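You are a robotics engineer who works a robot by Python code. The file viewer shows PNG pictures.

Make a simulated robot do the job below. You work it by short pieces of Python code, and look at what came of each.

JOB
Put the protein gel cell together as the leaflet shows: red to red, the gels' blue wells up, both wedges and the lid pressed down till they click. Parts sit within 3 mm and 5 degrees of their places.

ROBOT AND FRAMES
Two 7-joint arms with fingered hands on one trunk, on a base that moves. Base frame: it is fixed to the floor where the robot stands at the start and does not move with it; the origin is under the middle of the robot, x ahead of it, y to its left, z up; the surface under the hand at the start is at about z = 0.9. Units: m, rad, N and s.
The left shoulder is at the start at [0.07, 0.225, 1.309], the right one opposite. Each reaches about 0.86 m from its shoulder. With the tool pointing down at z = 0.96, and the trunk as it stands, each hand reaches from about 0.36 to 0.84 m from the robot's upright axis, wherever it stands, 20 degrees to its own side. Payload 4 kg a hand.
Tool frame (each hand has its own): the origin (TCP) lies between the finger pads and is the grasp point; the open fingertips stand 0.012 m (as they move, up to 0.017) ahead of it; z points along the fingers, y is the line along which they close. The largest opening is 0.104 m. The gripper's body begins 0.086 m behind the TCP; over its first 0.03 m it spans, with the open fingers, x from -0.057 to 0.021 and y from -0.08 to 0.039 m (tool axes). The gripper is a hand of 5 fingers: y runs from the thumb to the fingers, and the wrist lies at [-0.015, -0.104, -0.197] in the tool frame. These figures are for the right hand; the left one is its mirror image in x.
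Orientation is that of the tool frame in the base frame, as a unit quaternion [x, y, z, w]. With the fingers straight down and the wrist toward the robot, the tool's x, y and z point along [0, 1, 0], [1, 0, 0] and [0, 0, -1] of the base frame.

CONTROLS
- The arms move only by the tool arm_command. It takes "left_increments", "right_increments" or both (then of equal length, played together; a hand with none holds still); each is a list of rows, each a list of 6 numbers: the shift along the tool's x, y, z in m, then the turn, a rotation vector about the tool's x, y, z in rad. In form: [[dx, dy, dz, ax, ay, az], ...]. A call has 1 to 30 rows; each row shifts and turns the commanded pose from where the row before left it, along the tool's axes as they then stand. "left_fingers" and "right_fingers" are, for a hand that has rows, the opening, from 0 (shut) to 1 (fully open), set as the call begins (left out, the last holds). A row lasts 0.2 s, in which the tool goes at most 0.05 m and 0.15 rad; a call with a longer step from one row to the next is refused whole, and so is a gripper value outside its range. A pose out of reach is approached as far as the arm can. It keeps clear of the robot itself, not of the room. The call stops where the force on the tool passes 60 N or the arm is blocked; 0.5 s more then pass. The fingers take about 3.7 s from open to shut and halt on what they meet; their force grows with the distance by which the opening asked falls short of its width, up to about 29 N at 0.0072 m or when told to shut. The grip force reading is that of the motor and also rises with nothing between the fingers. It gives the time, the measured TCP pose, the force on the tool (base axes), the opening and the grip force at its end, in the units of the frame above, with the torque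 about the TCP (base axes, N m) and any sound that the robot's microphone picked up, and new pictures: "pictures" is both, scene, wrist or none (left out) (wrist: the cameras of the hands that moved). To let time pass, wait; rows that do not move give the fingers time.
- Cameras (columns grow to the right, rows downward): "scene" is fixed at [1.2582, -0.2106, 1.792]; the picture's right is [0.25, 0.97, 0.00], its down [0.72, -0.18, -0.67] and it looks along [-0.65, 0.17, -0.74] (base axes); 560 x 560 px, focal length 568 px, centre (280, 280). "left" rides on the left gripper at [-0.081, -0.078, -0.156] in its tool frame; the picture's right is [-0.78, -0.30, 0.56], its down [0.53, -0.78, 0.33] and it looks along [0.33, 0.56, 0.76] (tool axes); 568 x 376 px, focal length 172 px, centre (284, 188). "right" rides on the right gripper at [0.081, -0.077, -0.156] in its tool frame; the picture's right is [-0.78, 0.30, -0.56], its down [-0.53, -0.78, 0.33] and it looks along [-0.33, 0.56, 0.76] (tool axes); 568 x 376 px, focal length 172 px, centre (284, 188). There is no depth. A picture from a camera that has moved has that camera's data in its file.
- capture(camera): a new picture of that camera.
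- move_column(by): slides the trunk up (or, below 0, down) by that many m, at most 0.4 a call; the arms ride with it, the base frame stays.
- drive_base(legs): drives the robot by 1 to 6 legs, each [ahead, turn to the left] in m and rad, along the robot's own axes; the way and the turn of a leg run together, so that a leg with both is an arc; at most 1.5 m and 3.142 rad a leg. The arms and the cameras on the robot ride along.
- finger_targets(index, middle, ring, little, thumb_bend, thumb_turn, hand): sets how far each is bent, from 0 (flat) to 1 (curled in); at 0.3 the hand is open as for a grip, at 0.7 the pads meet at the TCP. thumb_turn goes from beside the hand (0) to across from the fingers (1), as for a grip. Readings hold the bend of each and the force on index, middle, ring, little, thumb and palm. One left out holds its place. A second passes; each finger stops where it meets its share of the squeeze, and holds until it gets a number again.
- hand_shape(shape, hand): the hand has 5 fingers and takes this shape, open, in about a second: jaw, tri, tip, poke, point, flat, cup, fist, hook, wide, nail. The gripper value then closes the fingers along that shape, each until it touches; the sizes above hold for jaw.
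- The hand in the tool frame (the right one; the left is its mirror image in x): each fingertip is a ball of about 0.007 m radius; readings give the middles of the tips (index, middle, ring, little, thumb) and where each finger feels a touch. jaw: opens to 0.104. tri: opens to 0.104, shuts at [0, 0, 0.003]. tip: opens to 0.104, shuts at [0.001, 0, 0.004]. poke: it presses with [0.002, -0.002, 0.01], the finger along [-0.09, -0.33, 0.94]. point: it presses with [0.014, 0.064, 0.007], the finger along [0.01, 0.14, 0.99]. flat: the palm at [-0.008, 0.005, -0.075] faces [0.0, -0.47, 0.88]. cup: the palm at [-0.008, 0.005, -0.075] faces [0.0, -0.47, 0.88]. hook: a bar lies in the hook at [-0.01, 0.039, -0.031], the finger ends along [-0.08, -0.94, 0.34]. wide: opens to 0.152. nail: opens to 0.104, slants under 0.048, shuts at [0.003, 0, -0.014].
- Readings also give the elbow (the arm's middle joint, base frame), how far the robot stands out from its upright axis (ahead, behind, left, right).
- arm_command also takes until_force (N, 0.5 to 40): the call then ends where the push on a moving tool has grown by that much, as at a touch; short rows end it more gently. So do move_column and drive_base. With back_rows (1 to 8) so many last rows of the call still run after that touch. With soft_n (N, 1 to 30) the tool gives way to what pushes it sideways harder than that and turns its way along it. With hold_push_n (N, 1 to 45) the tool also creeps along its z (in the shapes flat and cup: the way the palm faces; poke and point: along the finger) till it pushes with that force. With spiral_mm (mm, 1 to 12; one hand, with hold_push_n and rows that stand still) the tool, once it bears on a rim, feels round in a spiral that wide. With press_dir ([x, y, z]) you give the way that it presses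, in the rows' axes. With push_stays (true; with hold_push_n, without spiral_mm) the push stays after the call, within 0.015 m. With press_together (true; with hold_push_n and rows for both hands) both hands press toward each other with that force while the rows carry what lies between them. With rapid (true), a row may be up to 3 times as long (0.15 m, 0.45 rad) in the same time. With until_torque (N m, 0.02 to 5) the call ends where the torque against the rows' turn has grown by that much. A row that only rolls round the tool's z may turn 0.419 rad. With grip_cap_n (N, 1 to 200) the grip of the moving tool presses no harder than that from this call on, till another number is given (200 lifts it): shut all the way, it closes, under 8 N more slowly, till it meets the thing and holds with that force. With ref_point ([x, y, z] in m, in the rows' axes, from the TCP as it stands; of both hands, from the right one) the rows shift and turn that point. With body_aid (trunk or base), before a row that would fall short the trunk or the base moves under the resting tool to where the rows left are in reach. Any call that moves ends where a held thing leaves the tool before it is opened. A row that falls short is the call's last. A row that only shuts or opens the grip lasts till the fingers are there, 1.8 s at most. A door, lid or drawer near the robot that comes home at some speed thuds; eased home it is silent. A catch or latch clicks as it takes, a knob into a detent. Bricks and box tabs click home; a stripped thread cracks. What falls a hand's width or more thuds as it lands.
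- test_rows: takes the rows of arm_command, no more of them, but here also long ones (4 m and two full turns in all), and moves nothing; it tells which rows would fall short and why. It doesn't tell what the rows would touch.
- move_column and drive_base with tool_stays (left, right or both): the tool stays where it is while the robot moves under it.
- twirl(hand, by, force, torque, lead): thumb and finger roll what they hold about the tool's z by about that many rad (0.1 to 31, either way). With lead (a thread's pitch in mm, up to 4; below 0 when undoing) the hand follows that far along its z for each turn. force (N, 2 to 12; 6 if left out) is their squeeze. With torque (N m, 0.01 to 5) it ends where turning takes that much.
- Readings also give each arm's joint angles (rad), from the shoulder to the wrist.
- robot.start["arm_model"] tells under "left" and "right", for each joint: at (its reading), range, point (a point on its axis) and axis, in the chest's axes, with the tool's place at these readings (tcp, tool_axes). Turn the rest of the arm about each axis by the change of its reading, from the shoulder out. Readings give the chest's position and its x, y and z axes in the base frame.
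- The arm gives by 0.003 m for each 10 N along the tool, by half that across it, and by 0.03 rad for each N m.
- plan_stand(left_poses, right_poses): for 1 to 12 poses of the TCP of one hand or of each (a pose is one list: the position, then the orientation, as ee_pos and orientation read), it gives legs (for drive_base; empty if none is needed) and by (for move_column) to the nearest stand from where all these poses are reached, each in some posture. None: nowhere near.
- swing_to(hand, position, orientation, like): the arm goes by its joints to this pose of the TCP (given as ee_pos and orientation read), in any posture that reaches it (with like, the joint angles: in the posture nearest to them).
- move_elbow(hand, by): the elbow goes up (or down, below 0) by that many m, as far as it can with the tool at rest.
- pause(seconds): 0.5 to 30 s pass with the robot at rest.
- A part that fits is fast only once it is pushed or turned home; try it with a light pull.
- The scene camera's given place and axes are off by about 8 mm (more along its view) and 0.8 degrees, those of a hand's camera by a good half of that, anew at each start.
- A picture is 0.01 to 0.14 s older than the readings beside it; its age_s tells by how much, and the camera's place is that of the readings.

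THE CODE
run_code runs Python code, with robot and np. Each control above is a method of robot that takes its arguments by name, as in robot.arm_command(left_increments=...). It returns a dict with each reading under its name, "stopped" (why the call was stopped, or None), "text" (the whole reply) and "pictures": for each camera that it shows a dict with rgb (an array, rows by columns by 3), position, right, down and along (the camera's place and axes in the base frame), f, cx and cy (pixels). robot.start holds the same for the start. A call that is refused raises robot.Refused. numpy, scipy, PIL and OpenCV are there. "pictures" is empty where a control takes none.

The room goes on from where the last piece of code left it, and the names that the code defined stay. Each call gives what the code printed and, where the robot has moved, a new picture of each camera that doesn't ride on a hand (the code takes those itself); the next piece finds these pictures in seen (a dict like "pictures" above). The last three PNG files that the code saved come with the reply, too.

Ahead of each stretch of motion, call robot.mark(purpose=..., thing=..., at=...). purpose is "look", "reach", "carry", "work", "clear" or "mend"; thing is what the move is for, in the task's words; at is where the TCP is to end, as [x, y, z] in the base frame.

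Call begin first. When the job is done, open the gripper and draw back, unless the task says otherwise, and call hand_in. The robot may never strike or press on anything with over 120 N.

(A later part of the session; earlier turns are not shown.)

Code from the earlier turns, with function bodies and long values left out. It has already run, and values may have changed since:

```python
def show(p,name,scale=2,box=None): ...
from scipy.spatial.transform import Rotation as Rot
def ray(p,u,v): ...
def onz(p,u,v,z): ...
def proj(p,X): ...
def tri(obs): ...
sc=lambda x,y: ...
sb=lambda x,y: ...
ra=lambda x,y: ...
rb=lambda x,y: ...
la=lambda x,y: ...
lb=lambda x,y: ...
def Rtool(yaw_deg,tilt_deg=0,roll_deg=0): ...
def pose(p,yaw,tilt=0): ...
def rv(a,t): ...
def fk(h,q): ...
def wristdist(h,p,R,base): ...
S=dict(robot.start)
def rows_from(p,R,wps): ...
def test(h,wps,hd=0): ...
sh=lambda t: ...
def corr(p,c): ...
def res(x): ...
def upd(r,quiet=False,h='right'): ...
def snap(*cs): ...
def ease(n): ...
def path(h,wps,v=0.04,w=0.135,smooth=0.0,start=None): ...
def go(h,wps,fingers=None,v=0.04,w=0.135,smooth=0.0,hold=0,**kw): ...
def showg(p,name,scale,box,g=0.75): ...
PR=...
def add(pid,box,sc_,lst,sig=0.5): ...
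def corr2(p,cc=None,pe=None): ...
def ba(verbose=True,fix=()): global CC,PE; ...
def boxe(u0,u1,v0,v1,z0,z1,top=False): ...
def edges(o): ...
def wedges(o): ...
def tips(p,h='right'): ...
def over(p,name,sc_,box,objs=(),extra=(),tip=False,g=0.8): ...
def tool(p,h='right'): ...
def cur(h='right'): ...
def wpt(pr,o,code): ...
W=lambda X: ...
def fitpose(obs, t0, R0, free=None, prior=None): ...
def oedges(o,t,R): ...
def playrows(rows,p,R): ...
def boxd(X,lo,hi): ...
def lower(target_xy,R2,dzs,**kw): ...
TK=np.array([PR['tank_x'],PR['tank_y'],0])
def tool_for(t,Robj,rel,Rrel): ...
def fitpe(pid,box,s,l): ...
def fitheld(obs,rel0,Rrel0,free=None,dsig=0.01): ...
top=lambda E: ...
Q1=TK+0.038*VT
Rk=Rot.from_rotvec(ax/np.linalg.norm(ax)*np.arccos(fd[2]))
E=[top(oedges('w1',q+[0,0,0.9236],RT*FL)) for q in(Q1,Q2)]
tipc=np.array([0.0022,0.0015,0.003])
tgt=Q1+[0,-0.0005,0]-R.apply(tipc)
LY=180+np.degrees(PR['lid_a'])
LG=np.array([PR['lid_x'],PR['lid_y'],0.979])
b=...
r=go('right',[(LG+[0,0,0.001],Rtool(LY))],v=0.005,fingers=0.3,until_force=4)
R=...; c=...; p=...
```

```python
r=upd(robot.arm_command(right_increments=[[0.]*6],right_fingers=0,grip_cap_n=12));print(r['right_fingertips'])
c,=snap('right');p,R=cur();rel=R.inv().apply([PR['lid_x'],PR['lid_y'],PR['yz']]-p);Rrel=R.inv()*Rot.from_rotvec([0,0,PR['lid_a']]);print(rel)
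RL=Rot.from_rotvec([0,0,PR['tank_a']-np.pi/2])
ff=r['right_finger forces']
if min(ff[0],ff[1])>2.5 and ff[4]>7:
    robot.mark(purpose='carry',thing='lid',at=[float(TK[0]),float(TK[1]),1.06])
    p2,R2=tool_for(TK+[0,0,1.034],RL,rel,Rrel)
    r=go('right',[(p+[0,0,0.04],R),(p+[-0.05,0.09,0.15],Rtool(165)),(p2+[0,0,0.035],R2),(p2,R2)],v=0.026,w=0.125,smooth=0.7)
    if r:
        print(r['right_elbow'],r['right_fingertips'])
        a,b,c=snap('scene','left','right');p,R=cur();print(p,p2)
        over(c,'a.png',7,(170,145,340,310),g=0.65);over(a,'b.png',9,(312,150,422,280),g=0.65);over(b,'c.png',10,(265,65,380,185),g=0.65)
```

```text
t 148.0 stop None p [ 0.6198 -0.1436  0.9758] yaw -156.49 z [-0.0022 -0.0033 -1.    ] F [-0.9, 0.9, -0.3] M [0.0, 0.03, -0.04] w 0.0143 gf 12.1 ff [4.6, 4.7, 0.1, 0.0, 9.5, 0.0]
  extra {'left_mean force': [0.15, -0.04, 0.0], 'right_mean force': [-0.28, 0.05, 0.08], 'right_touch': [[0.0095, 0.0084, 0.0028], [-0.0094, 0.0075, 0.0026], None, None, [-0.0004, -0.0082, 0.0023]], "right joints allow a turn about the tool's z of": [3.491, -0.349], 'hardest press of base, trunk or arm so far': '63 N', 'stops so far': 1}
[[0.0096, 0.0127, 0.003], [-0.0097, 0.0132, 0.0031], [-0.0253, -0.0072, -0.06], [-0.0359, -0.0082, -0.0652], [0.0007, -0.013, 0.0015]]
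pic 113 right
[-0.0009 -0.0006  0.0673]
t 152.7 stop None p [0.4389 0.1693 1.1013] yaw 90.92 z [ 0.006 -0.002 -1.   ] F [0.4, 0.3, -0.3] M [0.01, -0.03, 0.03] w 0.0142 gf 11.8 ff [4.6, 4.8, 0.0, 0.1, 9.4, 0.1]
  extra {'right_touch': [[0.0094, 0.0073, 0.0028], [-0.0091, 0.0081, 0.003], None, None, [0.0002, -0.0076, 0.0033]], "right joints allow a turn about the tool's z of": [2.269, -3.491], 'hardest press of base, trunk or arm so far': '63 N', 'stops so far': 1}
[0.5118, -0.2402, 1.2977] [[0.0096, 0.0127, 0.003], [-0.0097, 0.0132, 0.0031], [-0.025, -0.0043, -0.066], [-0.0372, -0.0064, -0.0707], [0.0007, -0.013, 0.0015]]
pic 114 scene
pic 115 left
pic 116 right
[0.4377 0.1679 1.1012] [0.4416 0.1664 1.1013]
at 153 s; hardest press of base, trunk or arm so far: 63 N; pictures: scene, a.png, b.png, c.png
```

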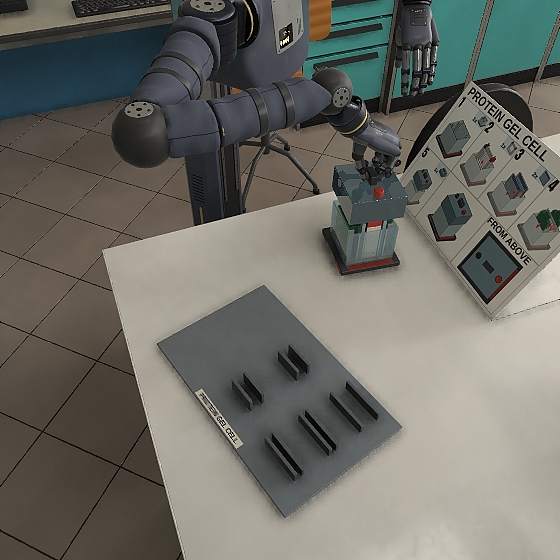

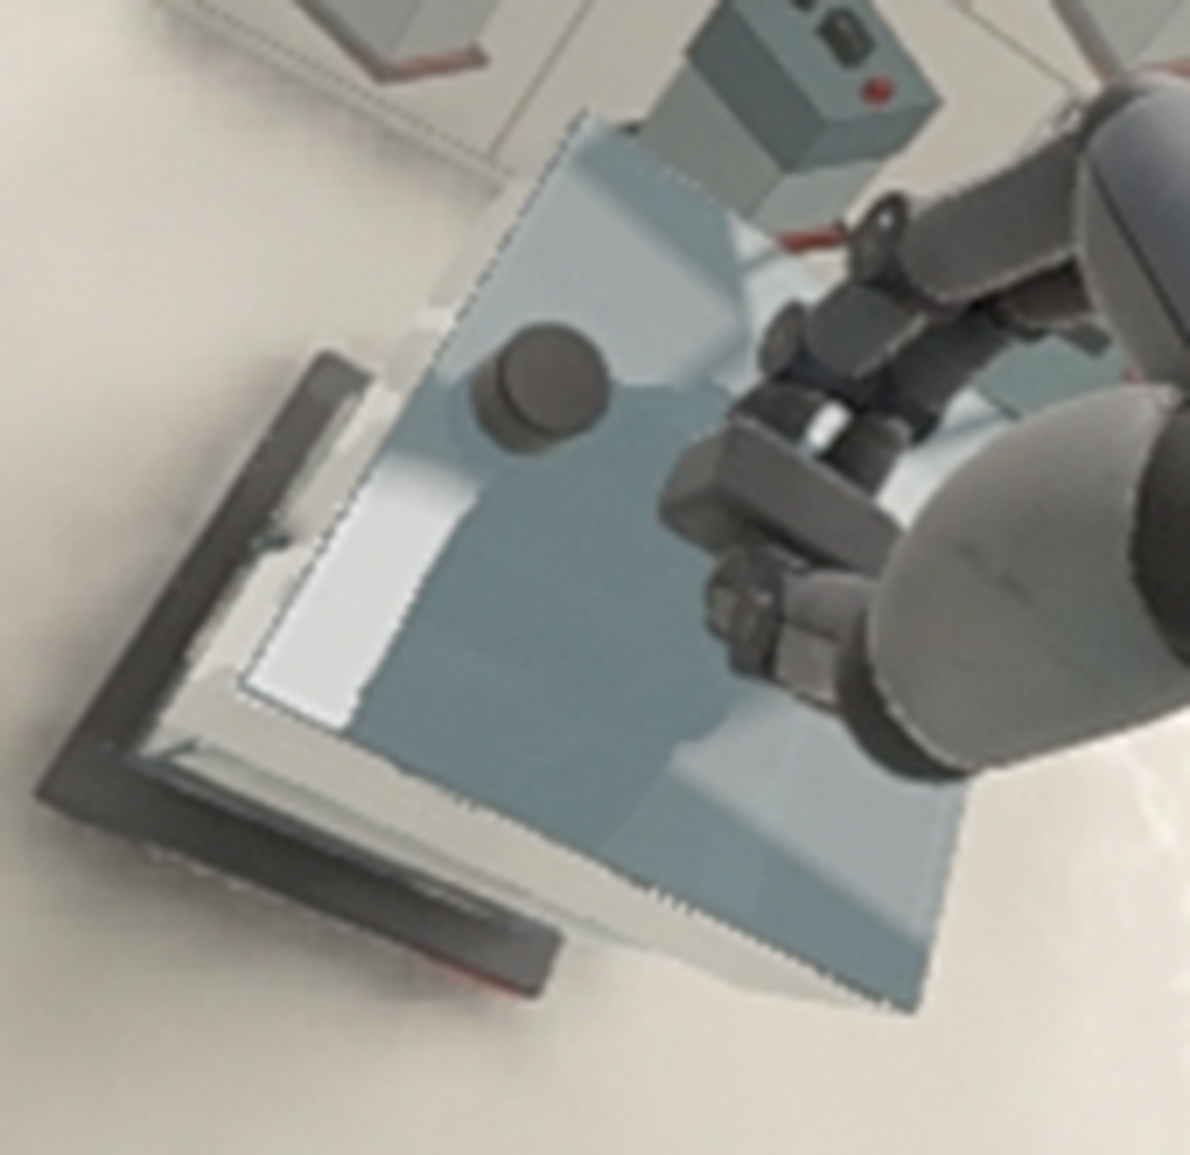

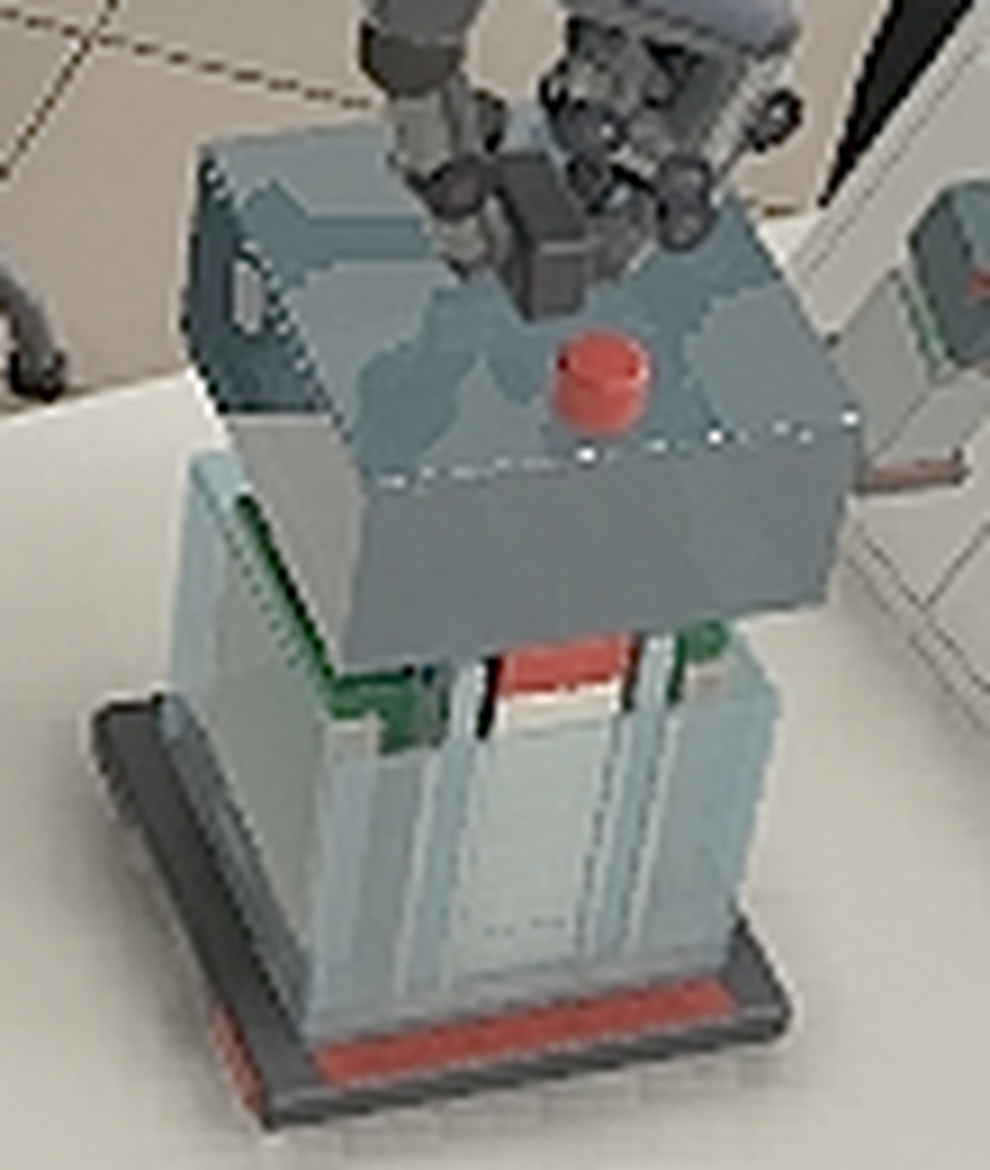

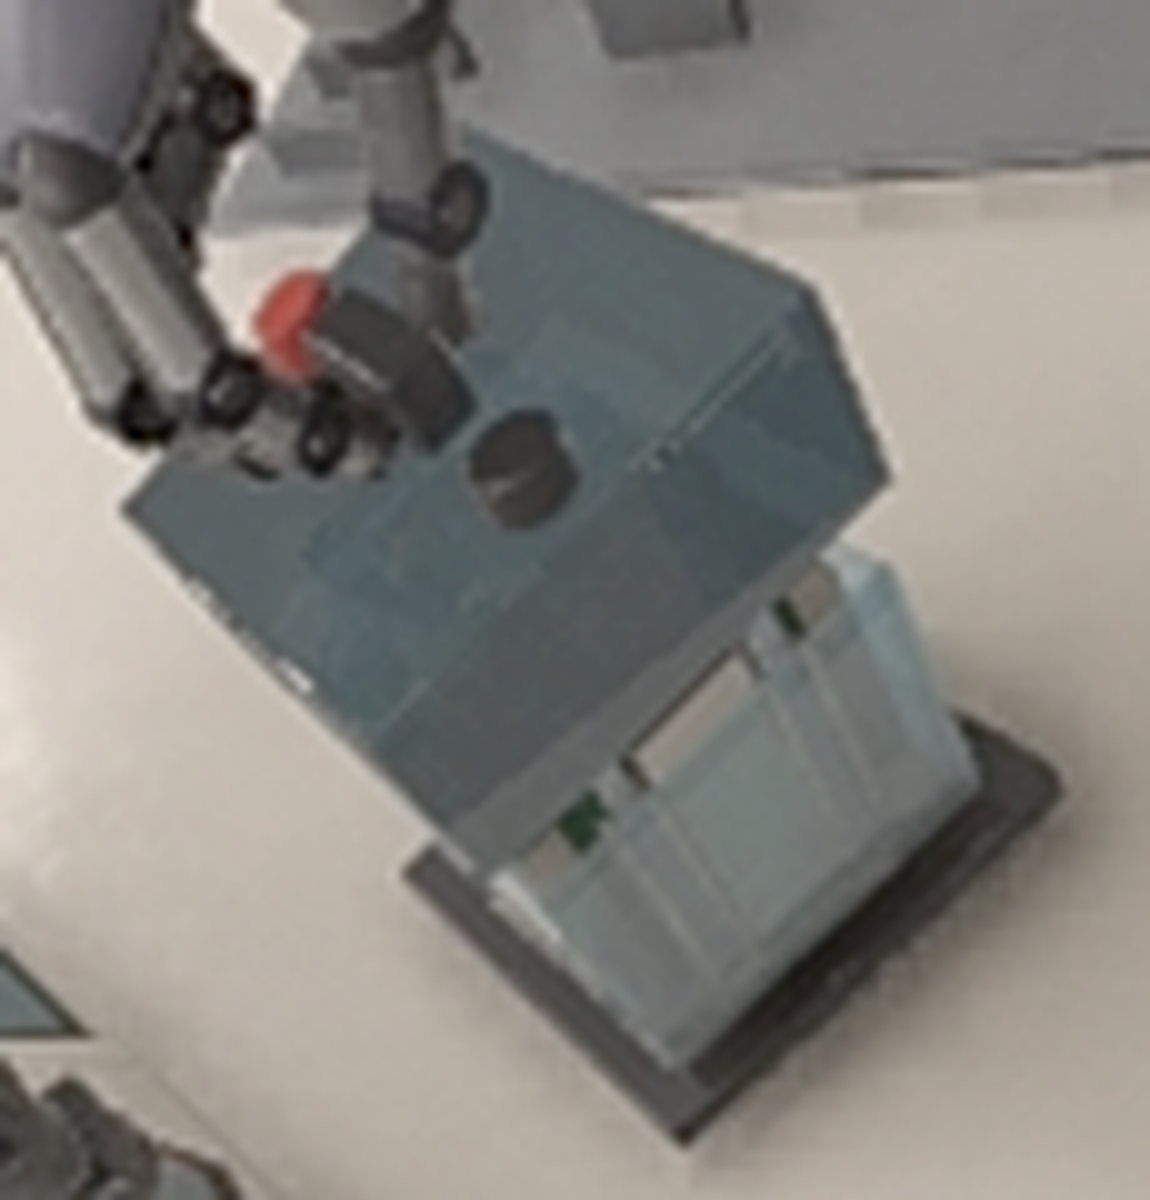

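```python
fitpe(116,(170,145),7,[('-ba,bb,bz',324,347),('-ba,-bb,bz',37,787),('ba,-bb,bz',540,998)])
fitpe(115,(265,65),10,[('-ta,-tb,tz',891,562),('ba,bb,bz',398,872)])
OG=[(116,(170,145),7,[('-la_,-lb_,lz',586,106),('la_,-lb_,lz',236,692),('la_,lb_,lz',918,1015),('0,-lk,lkz',553,378),('la_,lb_,yz',755,995)]),
(114,(312,150),9,[('la_,-lb_,lz',200,146),('la_,-lb_,yz',181,330),('la_,lb_,lz',366,487),('la_,lb_,yz',338,676),('-la_,lb_,lz',866,418),('-la_,lb_,yz',828,600),('0,lk,lkz',603,362)]),
(115,(265,65),10,[('-la_,lb_,lz',118,510),('la_,-lb_,lz',812,285),('la_,-lb_,yz',893,482),('-la_,-lb_,yz',478,885),('la_,lb_,lz',462,122)])]
rel,Rrel=fitheld(OG,rel,Rrel,free=dict(la_=PR['la_'],lb_=PR['lb_']));print(TK,RL.as_euler('ZYX',degrees=True))
p,R=cur();p2,R2=tool_for(TK+[0,0,1.03],RL,rel,Rrel);print(p2-p,np.degrees((R.inv()*R2).as_rotvec()))
```

```text
pe 116 [ 0.0004  0.001  -0.0003 -0.0018  0.0003 -0.0015] [0.4 0.7 0.2 2.1 0.4 0.9] [ 0.2 -0.2 -0.   0.9  0.1 -0.2]
pe 115 [ 0.0004  0.0002 -0.0001 -0.0004  0.0012  0.0006] [0.8 0.2 0.4 0.2] [ 0.3  0.1 -0.   0.1]
res [ 0.2 -0.1  0.4 -0.6  0.3 -0.   0.2  0.2 -1.4 -1.2 -0.4  0.1 -0.5  1.  -0.3 -0.2 -0.2  0.3  0.4 -0.6 -0.3  0.5 -0.3  0.  -0.7 -0.1  0.9 -0.1  0.2
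  0.1  1.   0.  -0.3 -0.5]
rel [-0.0015 -0.0003  0.0685] [  0.4882   0.446  -88.9389] {'la_': np.float64(0.05631830139854538), 'lb_': np.float64(0.05969372188535546)} [] sd [0.0004 0.0003 0.0003 0.0056 0.0057 0.0031 0.0003 0.0003]
world [0.4395 0.1675 1.0327] [-90.2173  -0.7266   0.2756]
[0.4424 0.1659 0.    ] [-89.2984   0.       0.    ]
[ 0.0032 -0.0025 -0.0027] [-0.7333  0.2658 -0.9147]
at 153 s; hardest press of base, trunk or arm so far: 63 N; pictures: none, as the robot has not moved
```

```python
fitpe(116,(170,145),7,[('-ba,bb,bz',324,347),('ba,-bb,bz',540,998)])
rel,Rrel=fitheld(OG,rel,Rrel,free=dict(la_=PR['la_'],lb_=PR['lb_']))
PR.update(la_=0.056,lb_=0.0596)
p,R=cur();p2,R2=tool_for(TK+[0,0,1.03],RL,rel,Rrel);print(p2-p)
r=lower(p2[:2]+[-0.0005,0],R2,[0.001,0.003,0.005,0.005,0.004,0.003],until_force=3)
a,b,c=snap('scene','left','right');p,R=cur();print(p,p+R.apply(rel),(R*Rrel).as_euler('ZYX',degrees=True))
over(c,'a.png',7,(170,145,340,310),g=0.65);over(a,'b.png',9,(312,150,422,280),g=0.65);over(b,'c.png',10,(265,65,380,185),g=0.65)
```

```text
pe 116 [ 0.0003  0.0006 -0.0001 -0.0014  0.0007 -0.0005] [0.4 0.7 0.4 0.9] [0.1 0.2 0.1 0.2]
res [ 0.2  0.   0.4 -0.4  0.3  0.1  0.3  0.3 -1.5 -1.1 -0.3 -0.1 -0.4  0.7 -0.2 -0.2 -0.1  0.2  0.5 -0.6 -0.3  0.5 -0.2 -0.  -0.7 -0.   0.7 -0.   0.2
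  0.2  1.   0.1 -0.3 -0.3]
rel [-0.0011  0.      0.0684] [  0.3354   0.6016 -88.912 ] {'la_': np.float64(0.05624899372792392), 'lb_': np.float64(0.059686986967822535)} [] sd [0.0004 0.0003 0.0003 0.0054 0.0055 0.0029 0.0003 0.0003]
world [0.4391 0.1678 1.0327] [-90.2431  -0.7302   0.0791]
[ 0.0034 -0.0028 -0.0028]
t 154.3 stop None p [0.4438 0.1669 1.0787] yaw 91.72 z [ 0.0018  0.012  -0.9999] F [-0.1, -0.3, -1.5] M [-0.03, 0.0, 0.01] w 0.0134 gf 12.0 ff [4.9, 5.0, 0.1, 0.1, 9.8, 0.0]
  extra {'right_touch': [[0.0074, 0.0072, 0.0038], [-0.009, 0.0078, 0.0026], None, None, [-0.0006, -0.0086, 0.004]], "right joints allow a turn about the tool's z of": [2.269, -3.491], 'hardest press of base, trunk or arm so far': '63 N', 'stops so far': 1}
pic 117 scene
pic 118 left
pic 119 right
[0.4427 0.1643 1.0799] [0.444  0.1652 1.0115] [-89.3119   0.1052   0.0132]
at 154 s; hardest press of base, trunk or arm so far: 63 N; pictures: scene, a.png, b.png, c.png
```

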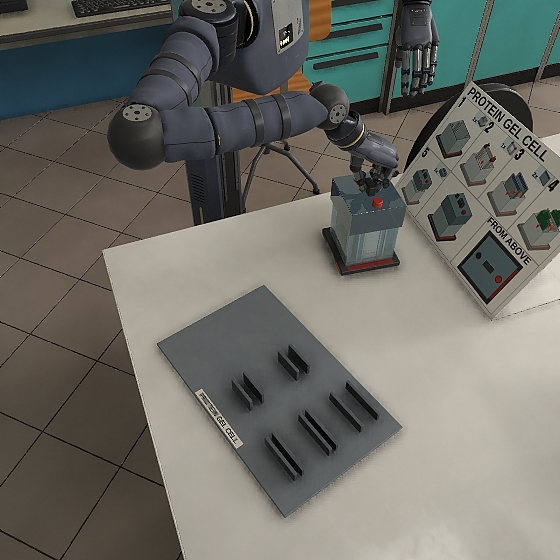

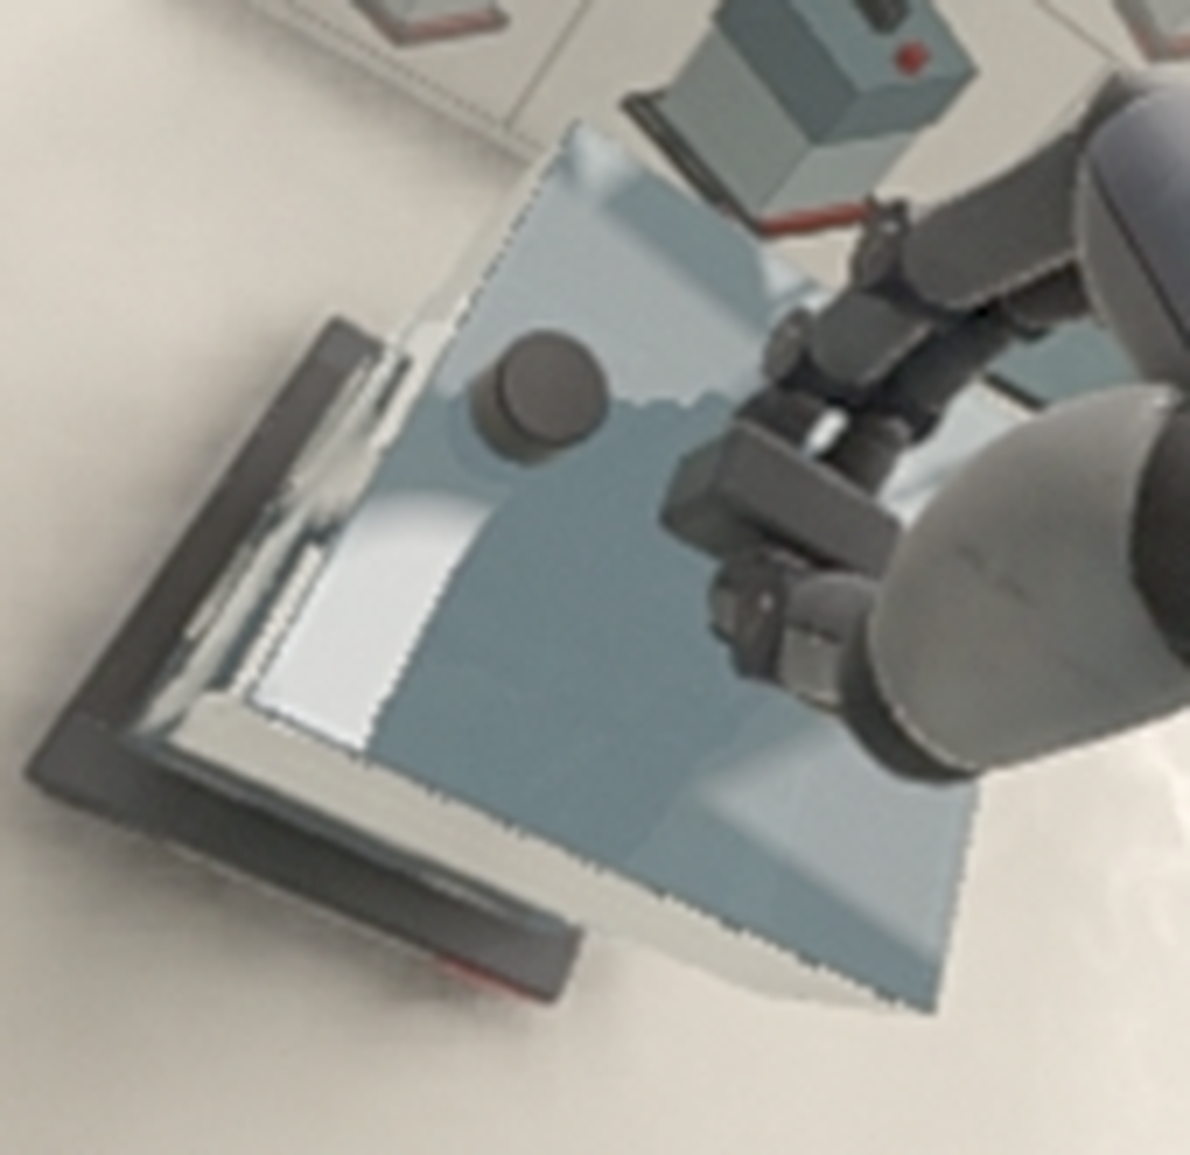

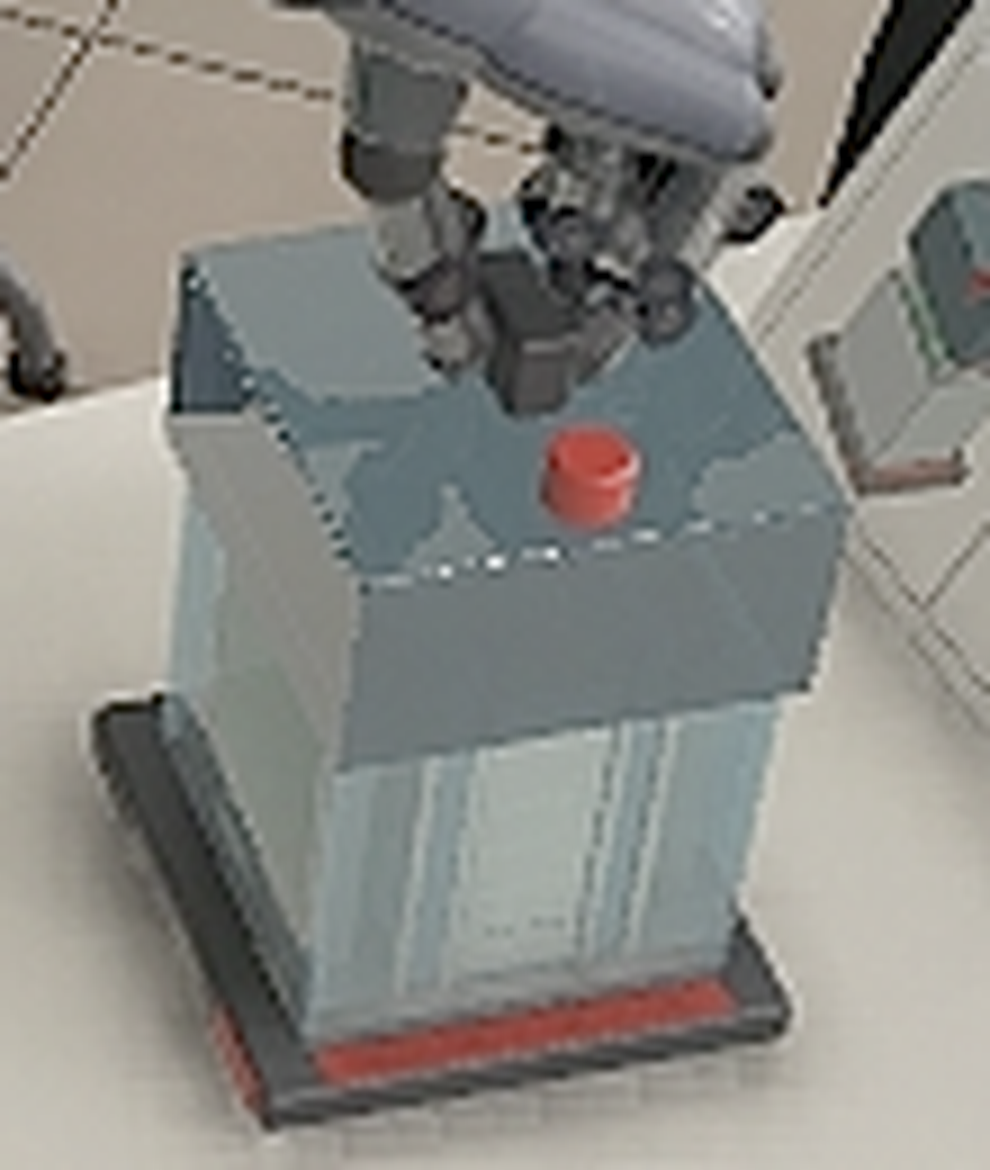

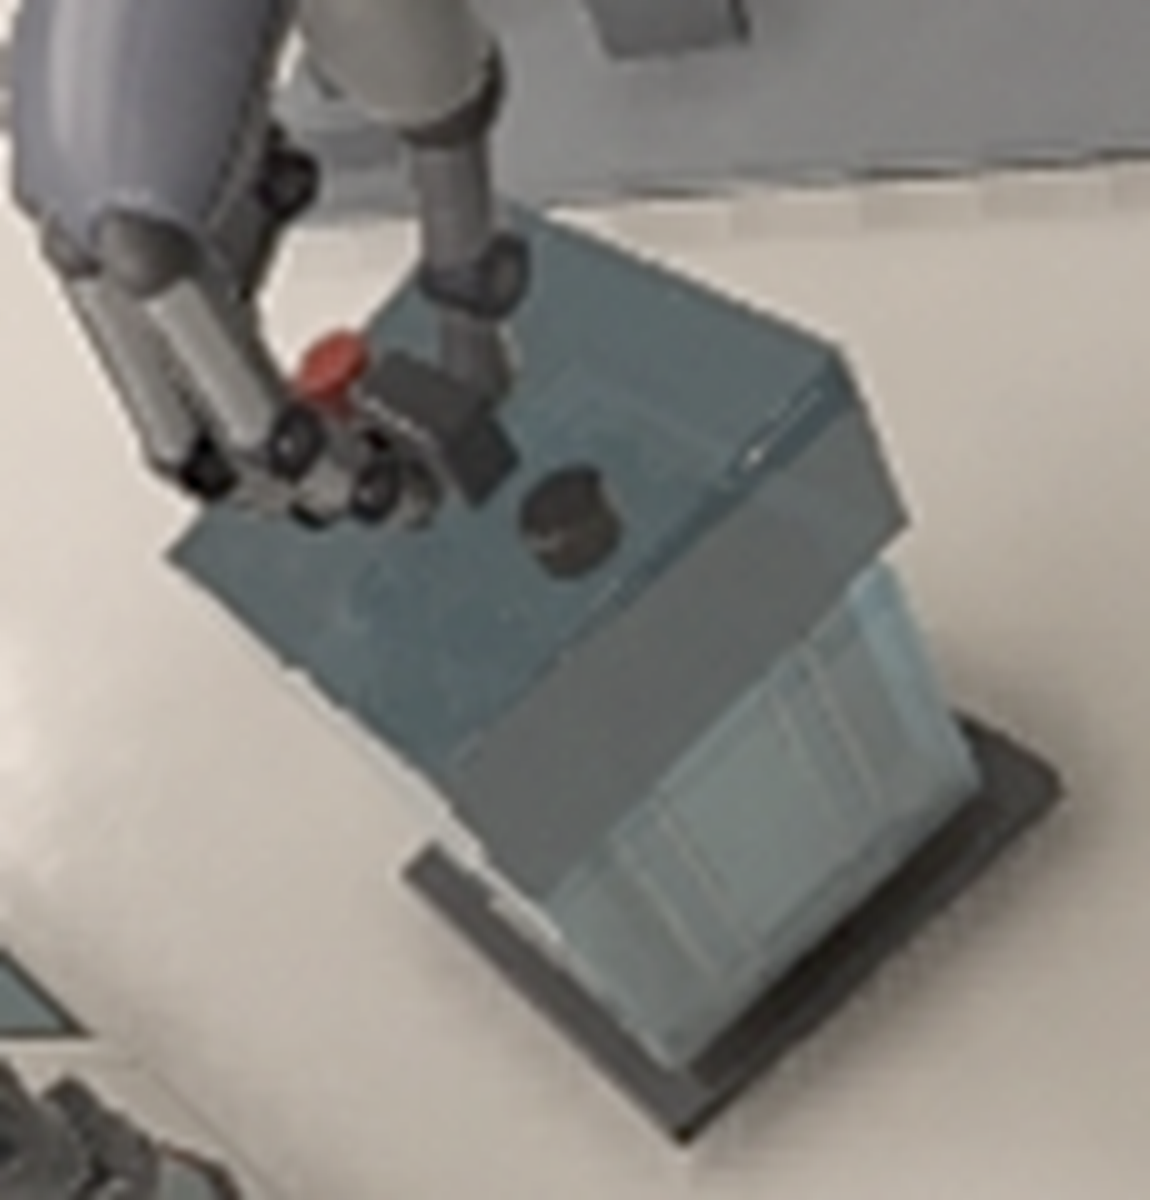

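```python
fitpe(119,(170,145),7,[('-ba,bb,bz',333,312),('-ba,-bb,bz',24,772),('ba,-bb,bz',556,1005)])
fitpe(118,(265,65),10,[('-ta,-tb,tz',891,562),('ba,bb,bz',398,872)])
OG=[(119,(170,145),7,[('-la_,-lb_,lz',577,116),('la_,-lb_,lz',243,706),('la_,lb_,lz',935,1016),('0,-lk,lkz',552,386)]),
(117,(312,150),9,[('la_,-lb_,lz',182,255),('la_,-lb_,yz',168,432),('la_,lb_,lz',358,586),('la_,lb_,yz',335,772),('-la_,lb_,lz',848,504),('-la_,lb_,yz',811,688),('0,lk,lkz',593,458)]),
(118,(265,65),10,[('-la_,lb_,lz',161,556),('la_,-lb_,lz',838,345),('la_,-lb_,yz',911,522),('-la_,-lb_,yz',518,922)])]
rel,Rrel=fitheld(OG,rel,Rrel,free=dict(la_=PR['la_'],lb_=PR['lb_']));print(TK,RL.as_euler('ZYX',degrees=True))
p,R=cur();p2,R2=tool_for(TK+[0,0,1.011],RL,rel,Rrel);print(p2-p,np.degrees((R.inv()*R2).as_rotvec()))
```

```text
pe 119 [ 0.0003  0.0005  0.0002 -0.0007  0.0007 -0.0007] [0.7 0.6 0.4 0.8 0.3 0. ] [ 0.4  0.2 -0.1  0.4 -0.1 -0.4]
pe 118 [ 0.0004  0.0002 -0.0001 -0.0004  0.001   0.0005] [0.8 0.2 0.3 0.2] [ 0.3  0.1 -0.   0.1]
res [ 0.4 -0.   0.2 -0.6 -0.3 -0.2  0.1  0.2 -0.3 -0.4 -0.8  0.8  0.2 -0.1 -0.1  0.3  0.7 -0.3  0.1  0.2 -0.4 -0.  -0.3  0.   0.8 -0.1  0.   0.1  1.5
 -1.3]
rel [-0.0027 -0.0005  0.0692] [  1.7941   0.4857 -89.7244] {'la_': np.float64(0.05629256478653531), 'lb_': np.float64(0.059599323852422524)} [] sd [0.0004 0.0003 0.0004 0.0058 0.0062 0.0032 0.0003 0.0003]
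world [0.4457 0.1647 1.0107] [-88.5078  -0.7481   1.0244]
[0.4424 0.1659 0.    ] [-89.2984   0.       0.    ]
[-0.0021  0.0004  0.0003] [-0.7574  1.0057  0.8121]
at 154 s; hardest press of base, trunk or arm so far: 63 N; pictures: none, as the robot has not moved
```

```python
p,R=cur();R2=R*Rot.from_rotvec(np.radians([-0.55,0.6,0.8]));relb=np.array([-0.0022,-0.0004,0.069]);p2=TK+[0,0,1.011]-R2.apply(relb);print(p2-p)
r=lower(p2[:2],R2,[0.0005,0.001,0.001]+[0.0015]*20,until_force=3)
a,b,c=snap('scene','left','right');p,R=cur();print(p,p+R.apply(rel),(R*Rrel).as_euler('ZYX',degrees=True))
E=oedges('lid',TK+[0,0,(p+R.apply(rel))[2]],RL)
over(c,'a.png',7,(170,145,340,310),[],[E],g=0.65);over(a,'b.png',9,(312,150,422,280),[],[E],g=0.65);over(b,'c.png',10,(265,65,380,185),[],[E],g=0.65)
```

```text
[-0.002   0.0005  0.0001]
t 157.4 stop stopped in row 13 (right hand): the force on the tool changed by as much as was asked; the commanded pose now lies on the row's line, as far along as the tool got p [0.4407 0.1678 1.0656] yaw 91.25 z [-0.0122  0.0219 -0.9997] F [-0.2, 0.3, 1.4] M [0.0, -0.03, -0.01] w 0.0133 gf 12.5 ff [5.4, 5.4, 0.0, 0.0, 10.2, 0.0]
  extra {'right_touch': [[0.0081, 0.0084, 0.0041], [-0.0096, 0.0079, 0.0027], None, None, [-0.0002, -0.0077, 0.0035]], "right joints allow a turn about the tool's z of": [2.269, -3.491], 'hardest press of base, trunk or arm so far': '63 N', 'stops so far': 1, 'stopped in row 13 (right hand)': "the force on the tool changed by as much as was asked; the commanded pose now lies on the row's line, as far along as the tool got"}
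pic 120 scene
pic 121 left
pic 122 right
[0.4411 0.1649 1.0668] [0.4431 0.166  0.9975] [-89.136   -0.2028   0.2106]
at 157 s; hardest press of base, trunk or arm so far: 63 N; pictures: scene, a.png, b.png, c.png
```

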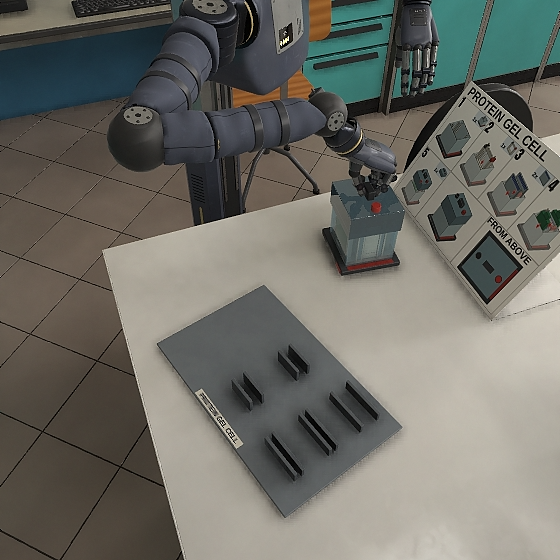

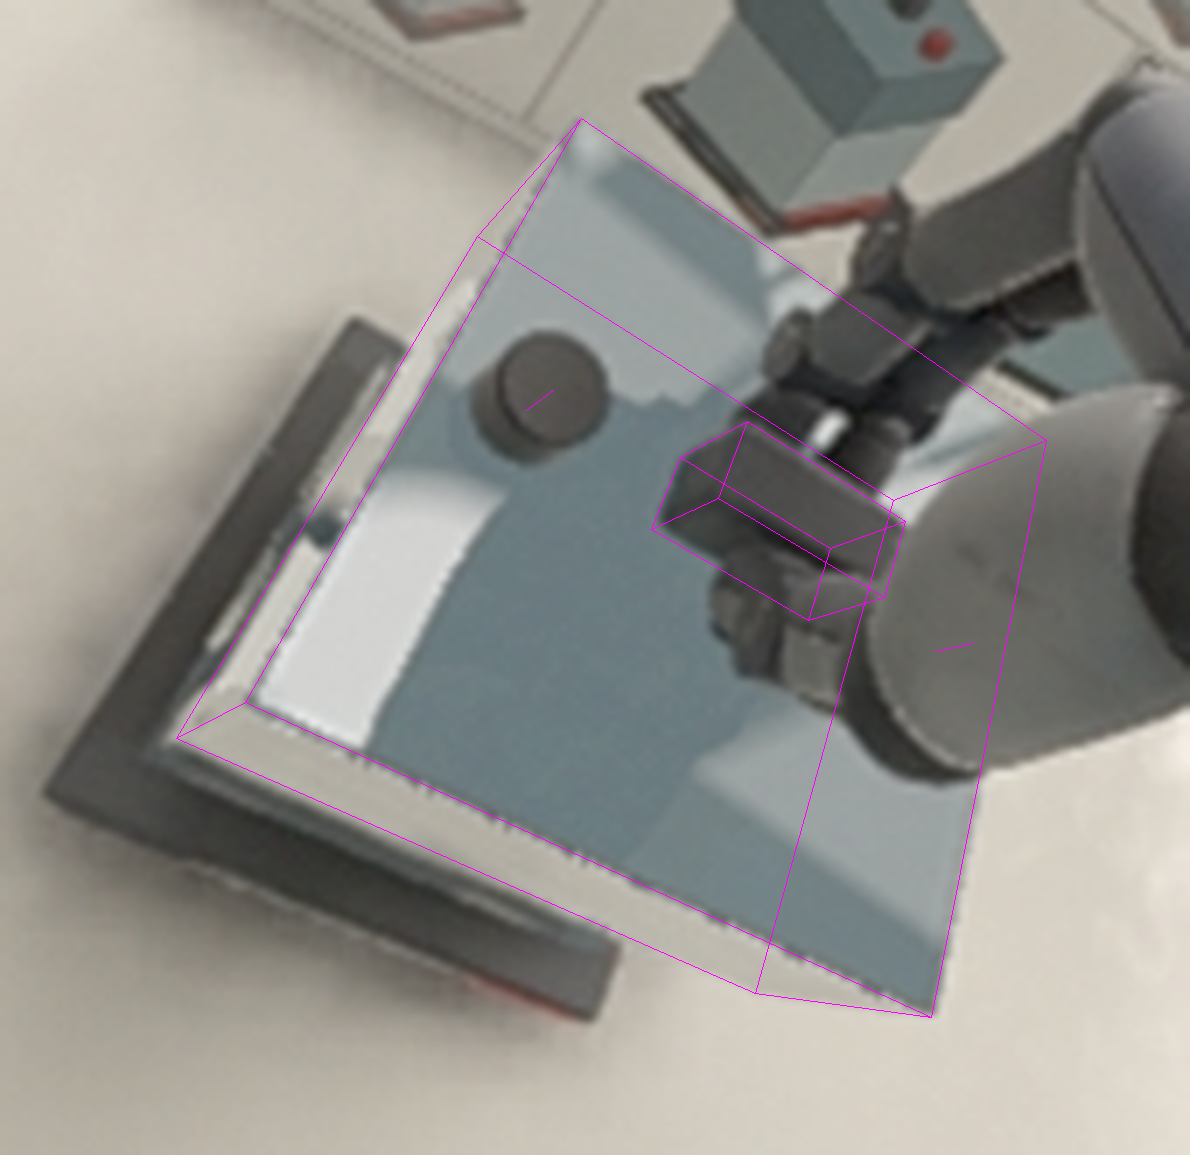

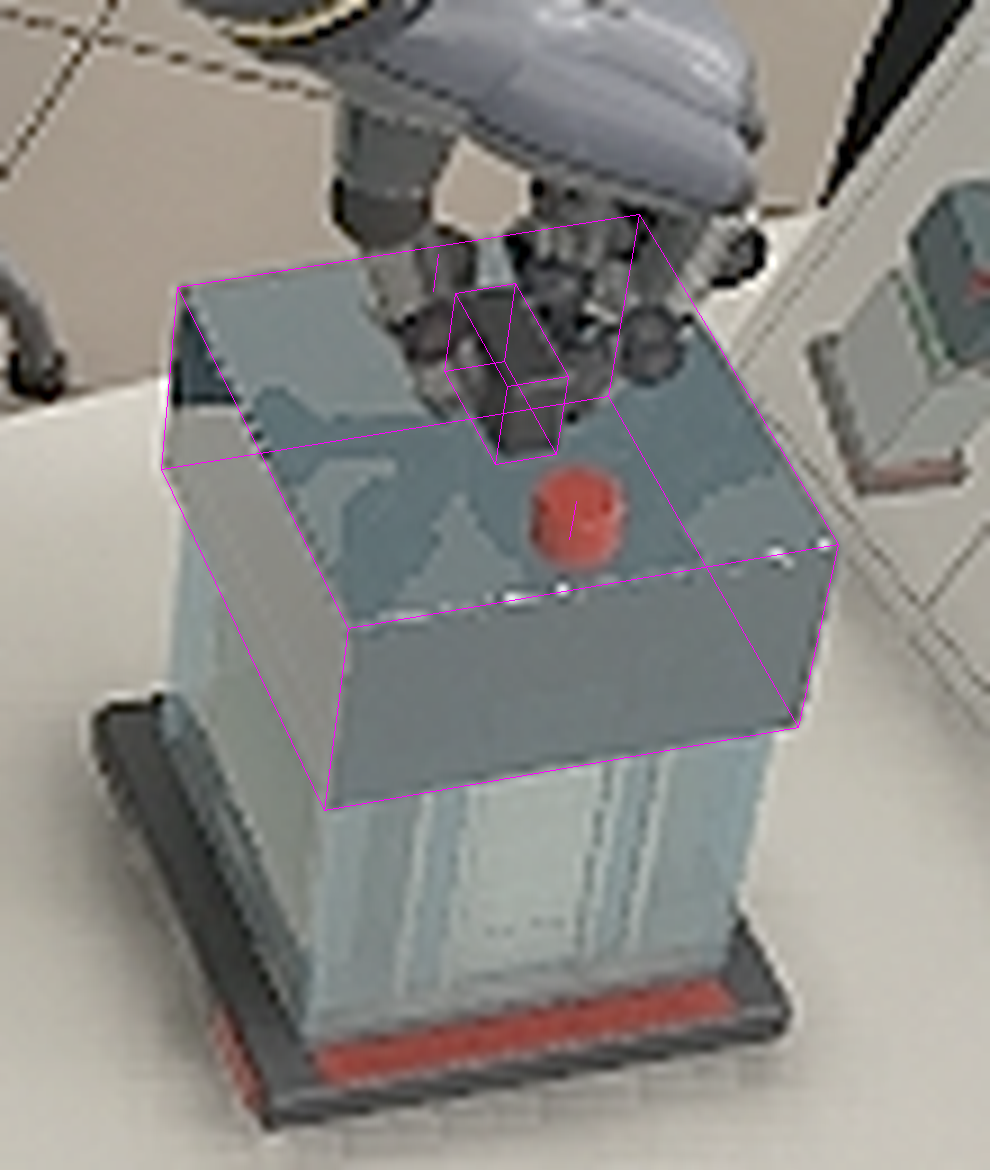

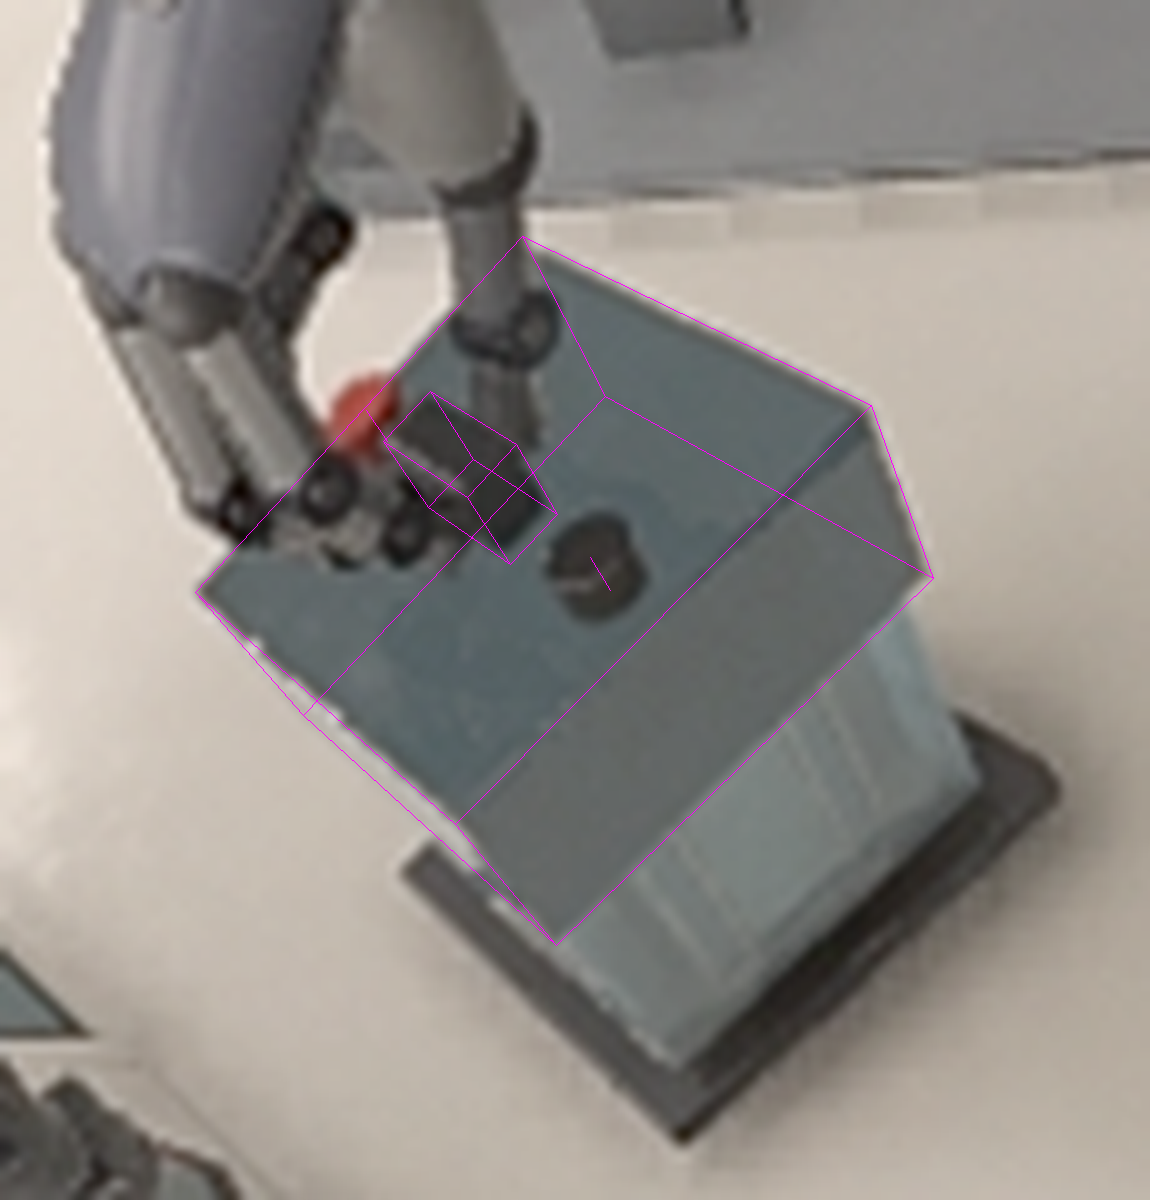

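```python
ps,pl,pr=snap('scene','left','right')
E=oedges('lid',TK+[0,0,0.9975],RL)
over(pr,'a.png',6,(150,125,360,320),extra=[E],tip=True)
over(ps,'b.png',8,(302,140,432,290),extra=[E],tip=True)
over(pl,'c.png',9,(255,55,390,195),extra=[E],tip=True)
print(cur()[0], S['right_ee_pos'], S['right_force'], S['right_finger forces'], S['right_gripper_width'])
print(S['text'])
```

```text
pic 123 scene
pic 124 left
pic 125 right
[0.4411 0.1649 1.0668] [0.4407, 0.1678, 1.0656] [-0.2, 0.3, 1.4] [5.4, 5.4, 0.0, 0.0, 10.2, 0.0] 0.0133
time_s: 157.4
left_ee_pos: [0.2172, 0.3096, 1.1701]
left_orientation: [0.777, 0.629, -0.001, 0.001]
left_force: [0.0, 0.5, 0.6]
left_moment: [0.01, 0.02, 0.0]
left_gripper_width: 0.1038
left_gripper_force: 0.1
left_shape: jaw
left_bend: [0.3, 0.3, 0.3, 0.3, 0.3, 0.97]
left_finger forces: [0.0, 0.0, 0.0, 0.0, 0.0, 0.1]
left_fingertips: [[-0.0056, 0.0583, 0.0027], [0.0108, 0.0593, 0.0038], [0.0285, 0.0592, 0.0001], [0.043, 0.0572, -0.0185], [-0.0002, -0.0585, 0.0018]]
left_joint angles: [1.73, 0.824, -1.499, 2.351, 1.452, -1.063, 0.567]
left_elbow: [-0.131, 0.5311, 1.3449]
right_ee_pos: [0.4407, 0.1678, 1.0656]
right_orientation: [-0.011, 1.0, 0.011, -0.006]
right_force: [-0.2, 0.3, 1.4]
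right_moment: [0.0, -0.03, -0.01]
right_gripper_width: 0.0133
right_gripper_force: 12.5
right_shape: tri
right_bend: [0.66, 0.66, 1.0, 1.0, 0.65, 1.0]
right_finger forces: [5.4, 5.4, 0.0, 0.0, 10.2, 0.0]
right_fingertips: [[0.0085, 0.0129, 0.0035], [-0.0097, 0.0132, 0.0031], [-0.025, -0.0043, -0.066], [-0.0372, -0.0064, -0.0707], [-0.0003, -0.0128, 0.002]]
right_touch: [[0.0081, 0.0084, 0.0041], [-0.0096, 0.0079, 0.0027], -, -, [-0.0002, -0.0077, 0.0035]]
right_joint angles: [1.374, 1.356, -1.531, 2.309, 1.279, -0.834, 0.272]
right_elbow: [0.509, -0.2461, 1.2889]
right joints allow a turn about the tool's z of: [2.269, -3.491]
trunk travel left (down, up): [-0.802, 0.138]
robot x, y, heading: [0.0025, 0.0016, 0.834]
stands out: [0.478, 0.27, 0.519, 0.61]
chest position: [-0.0011, 0.0005, 1.3064]
chest axes: [[0.6706, 0.7419, -0.0002], [-0.7419, 0.6706, 0.0], [0.0002, 0.0001, 1.0]]
hardest press of base, trunk or arm so far: 63 N
stops so far: 1
stopped in row 13 (right hand): the force on the tool changed by as much as was asked; the commanded pose now lies on the row's line, as far along as the tool got
at 157 s; hardest press of base, trunk or arm so far: 63 N; pictures: a.png, b.png, c.png
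```

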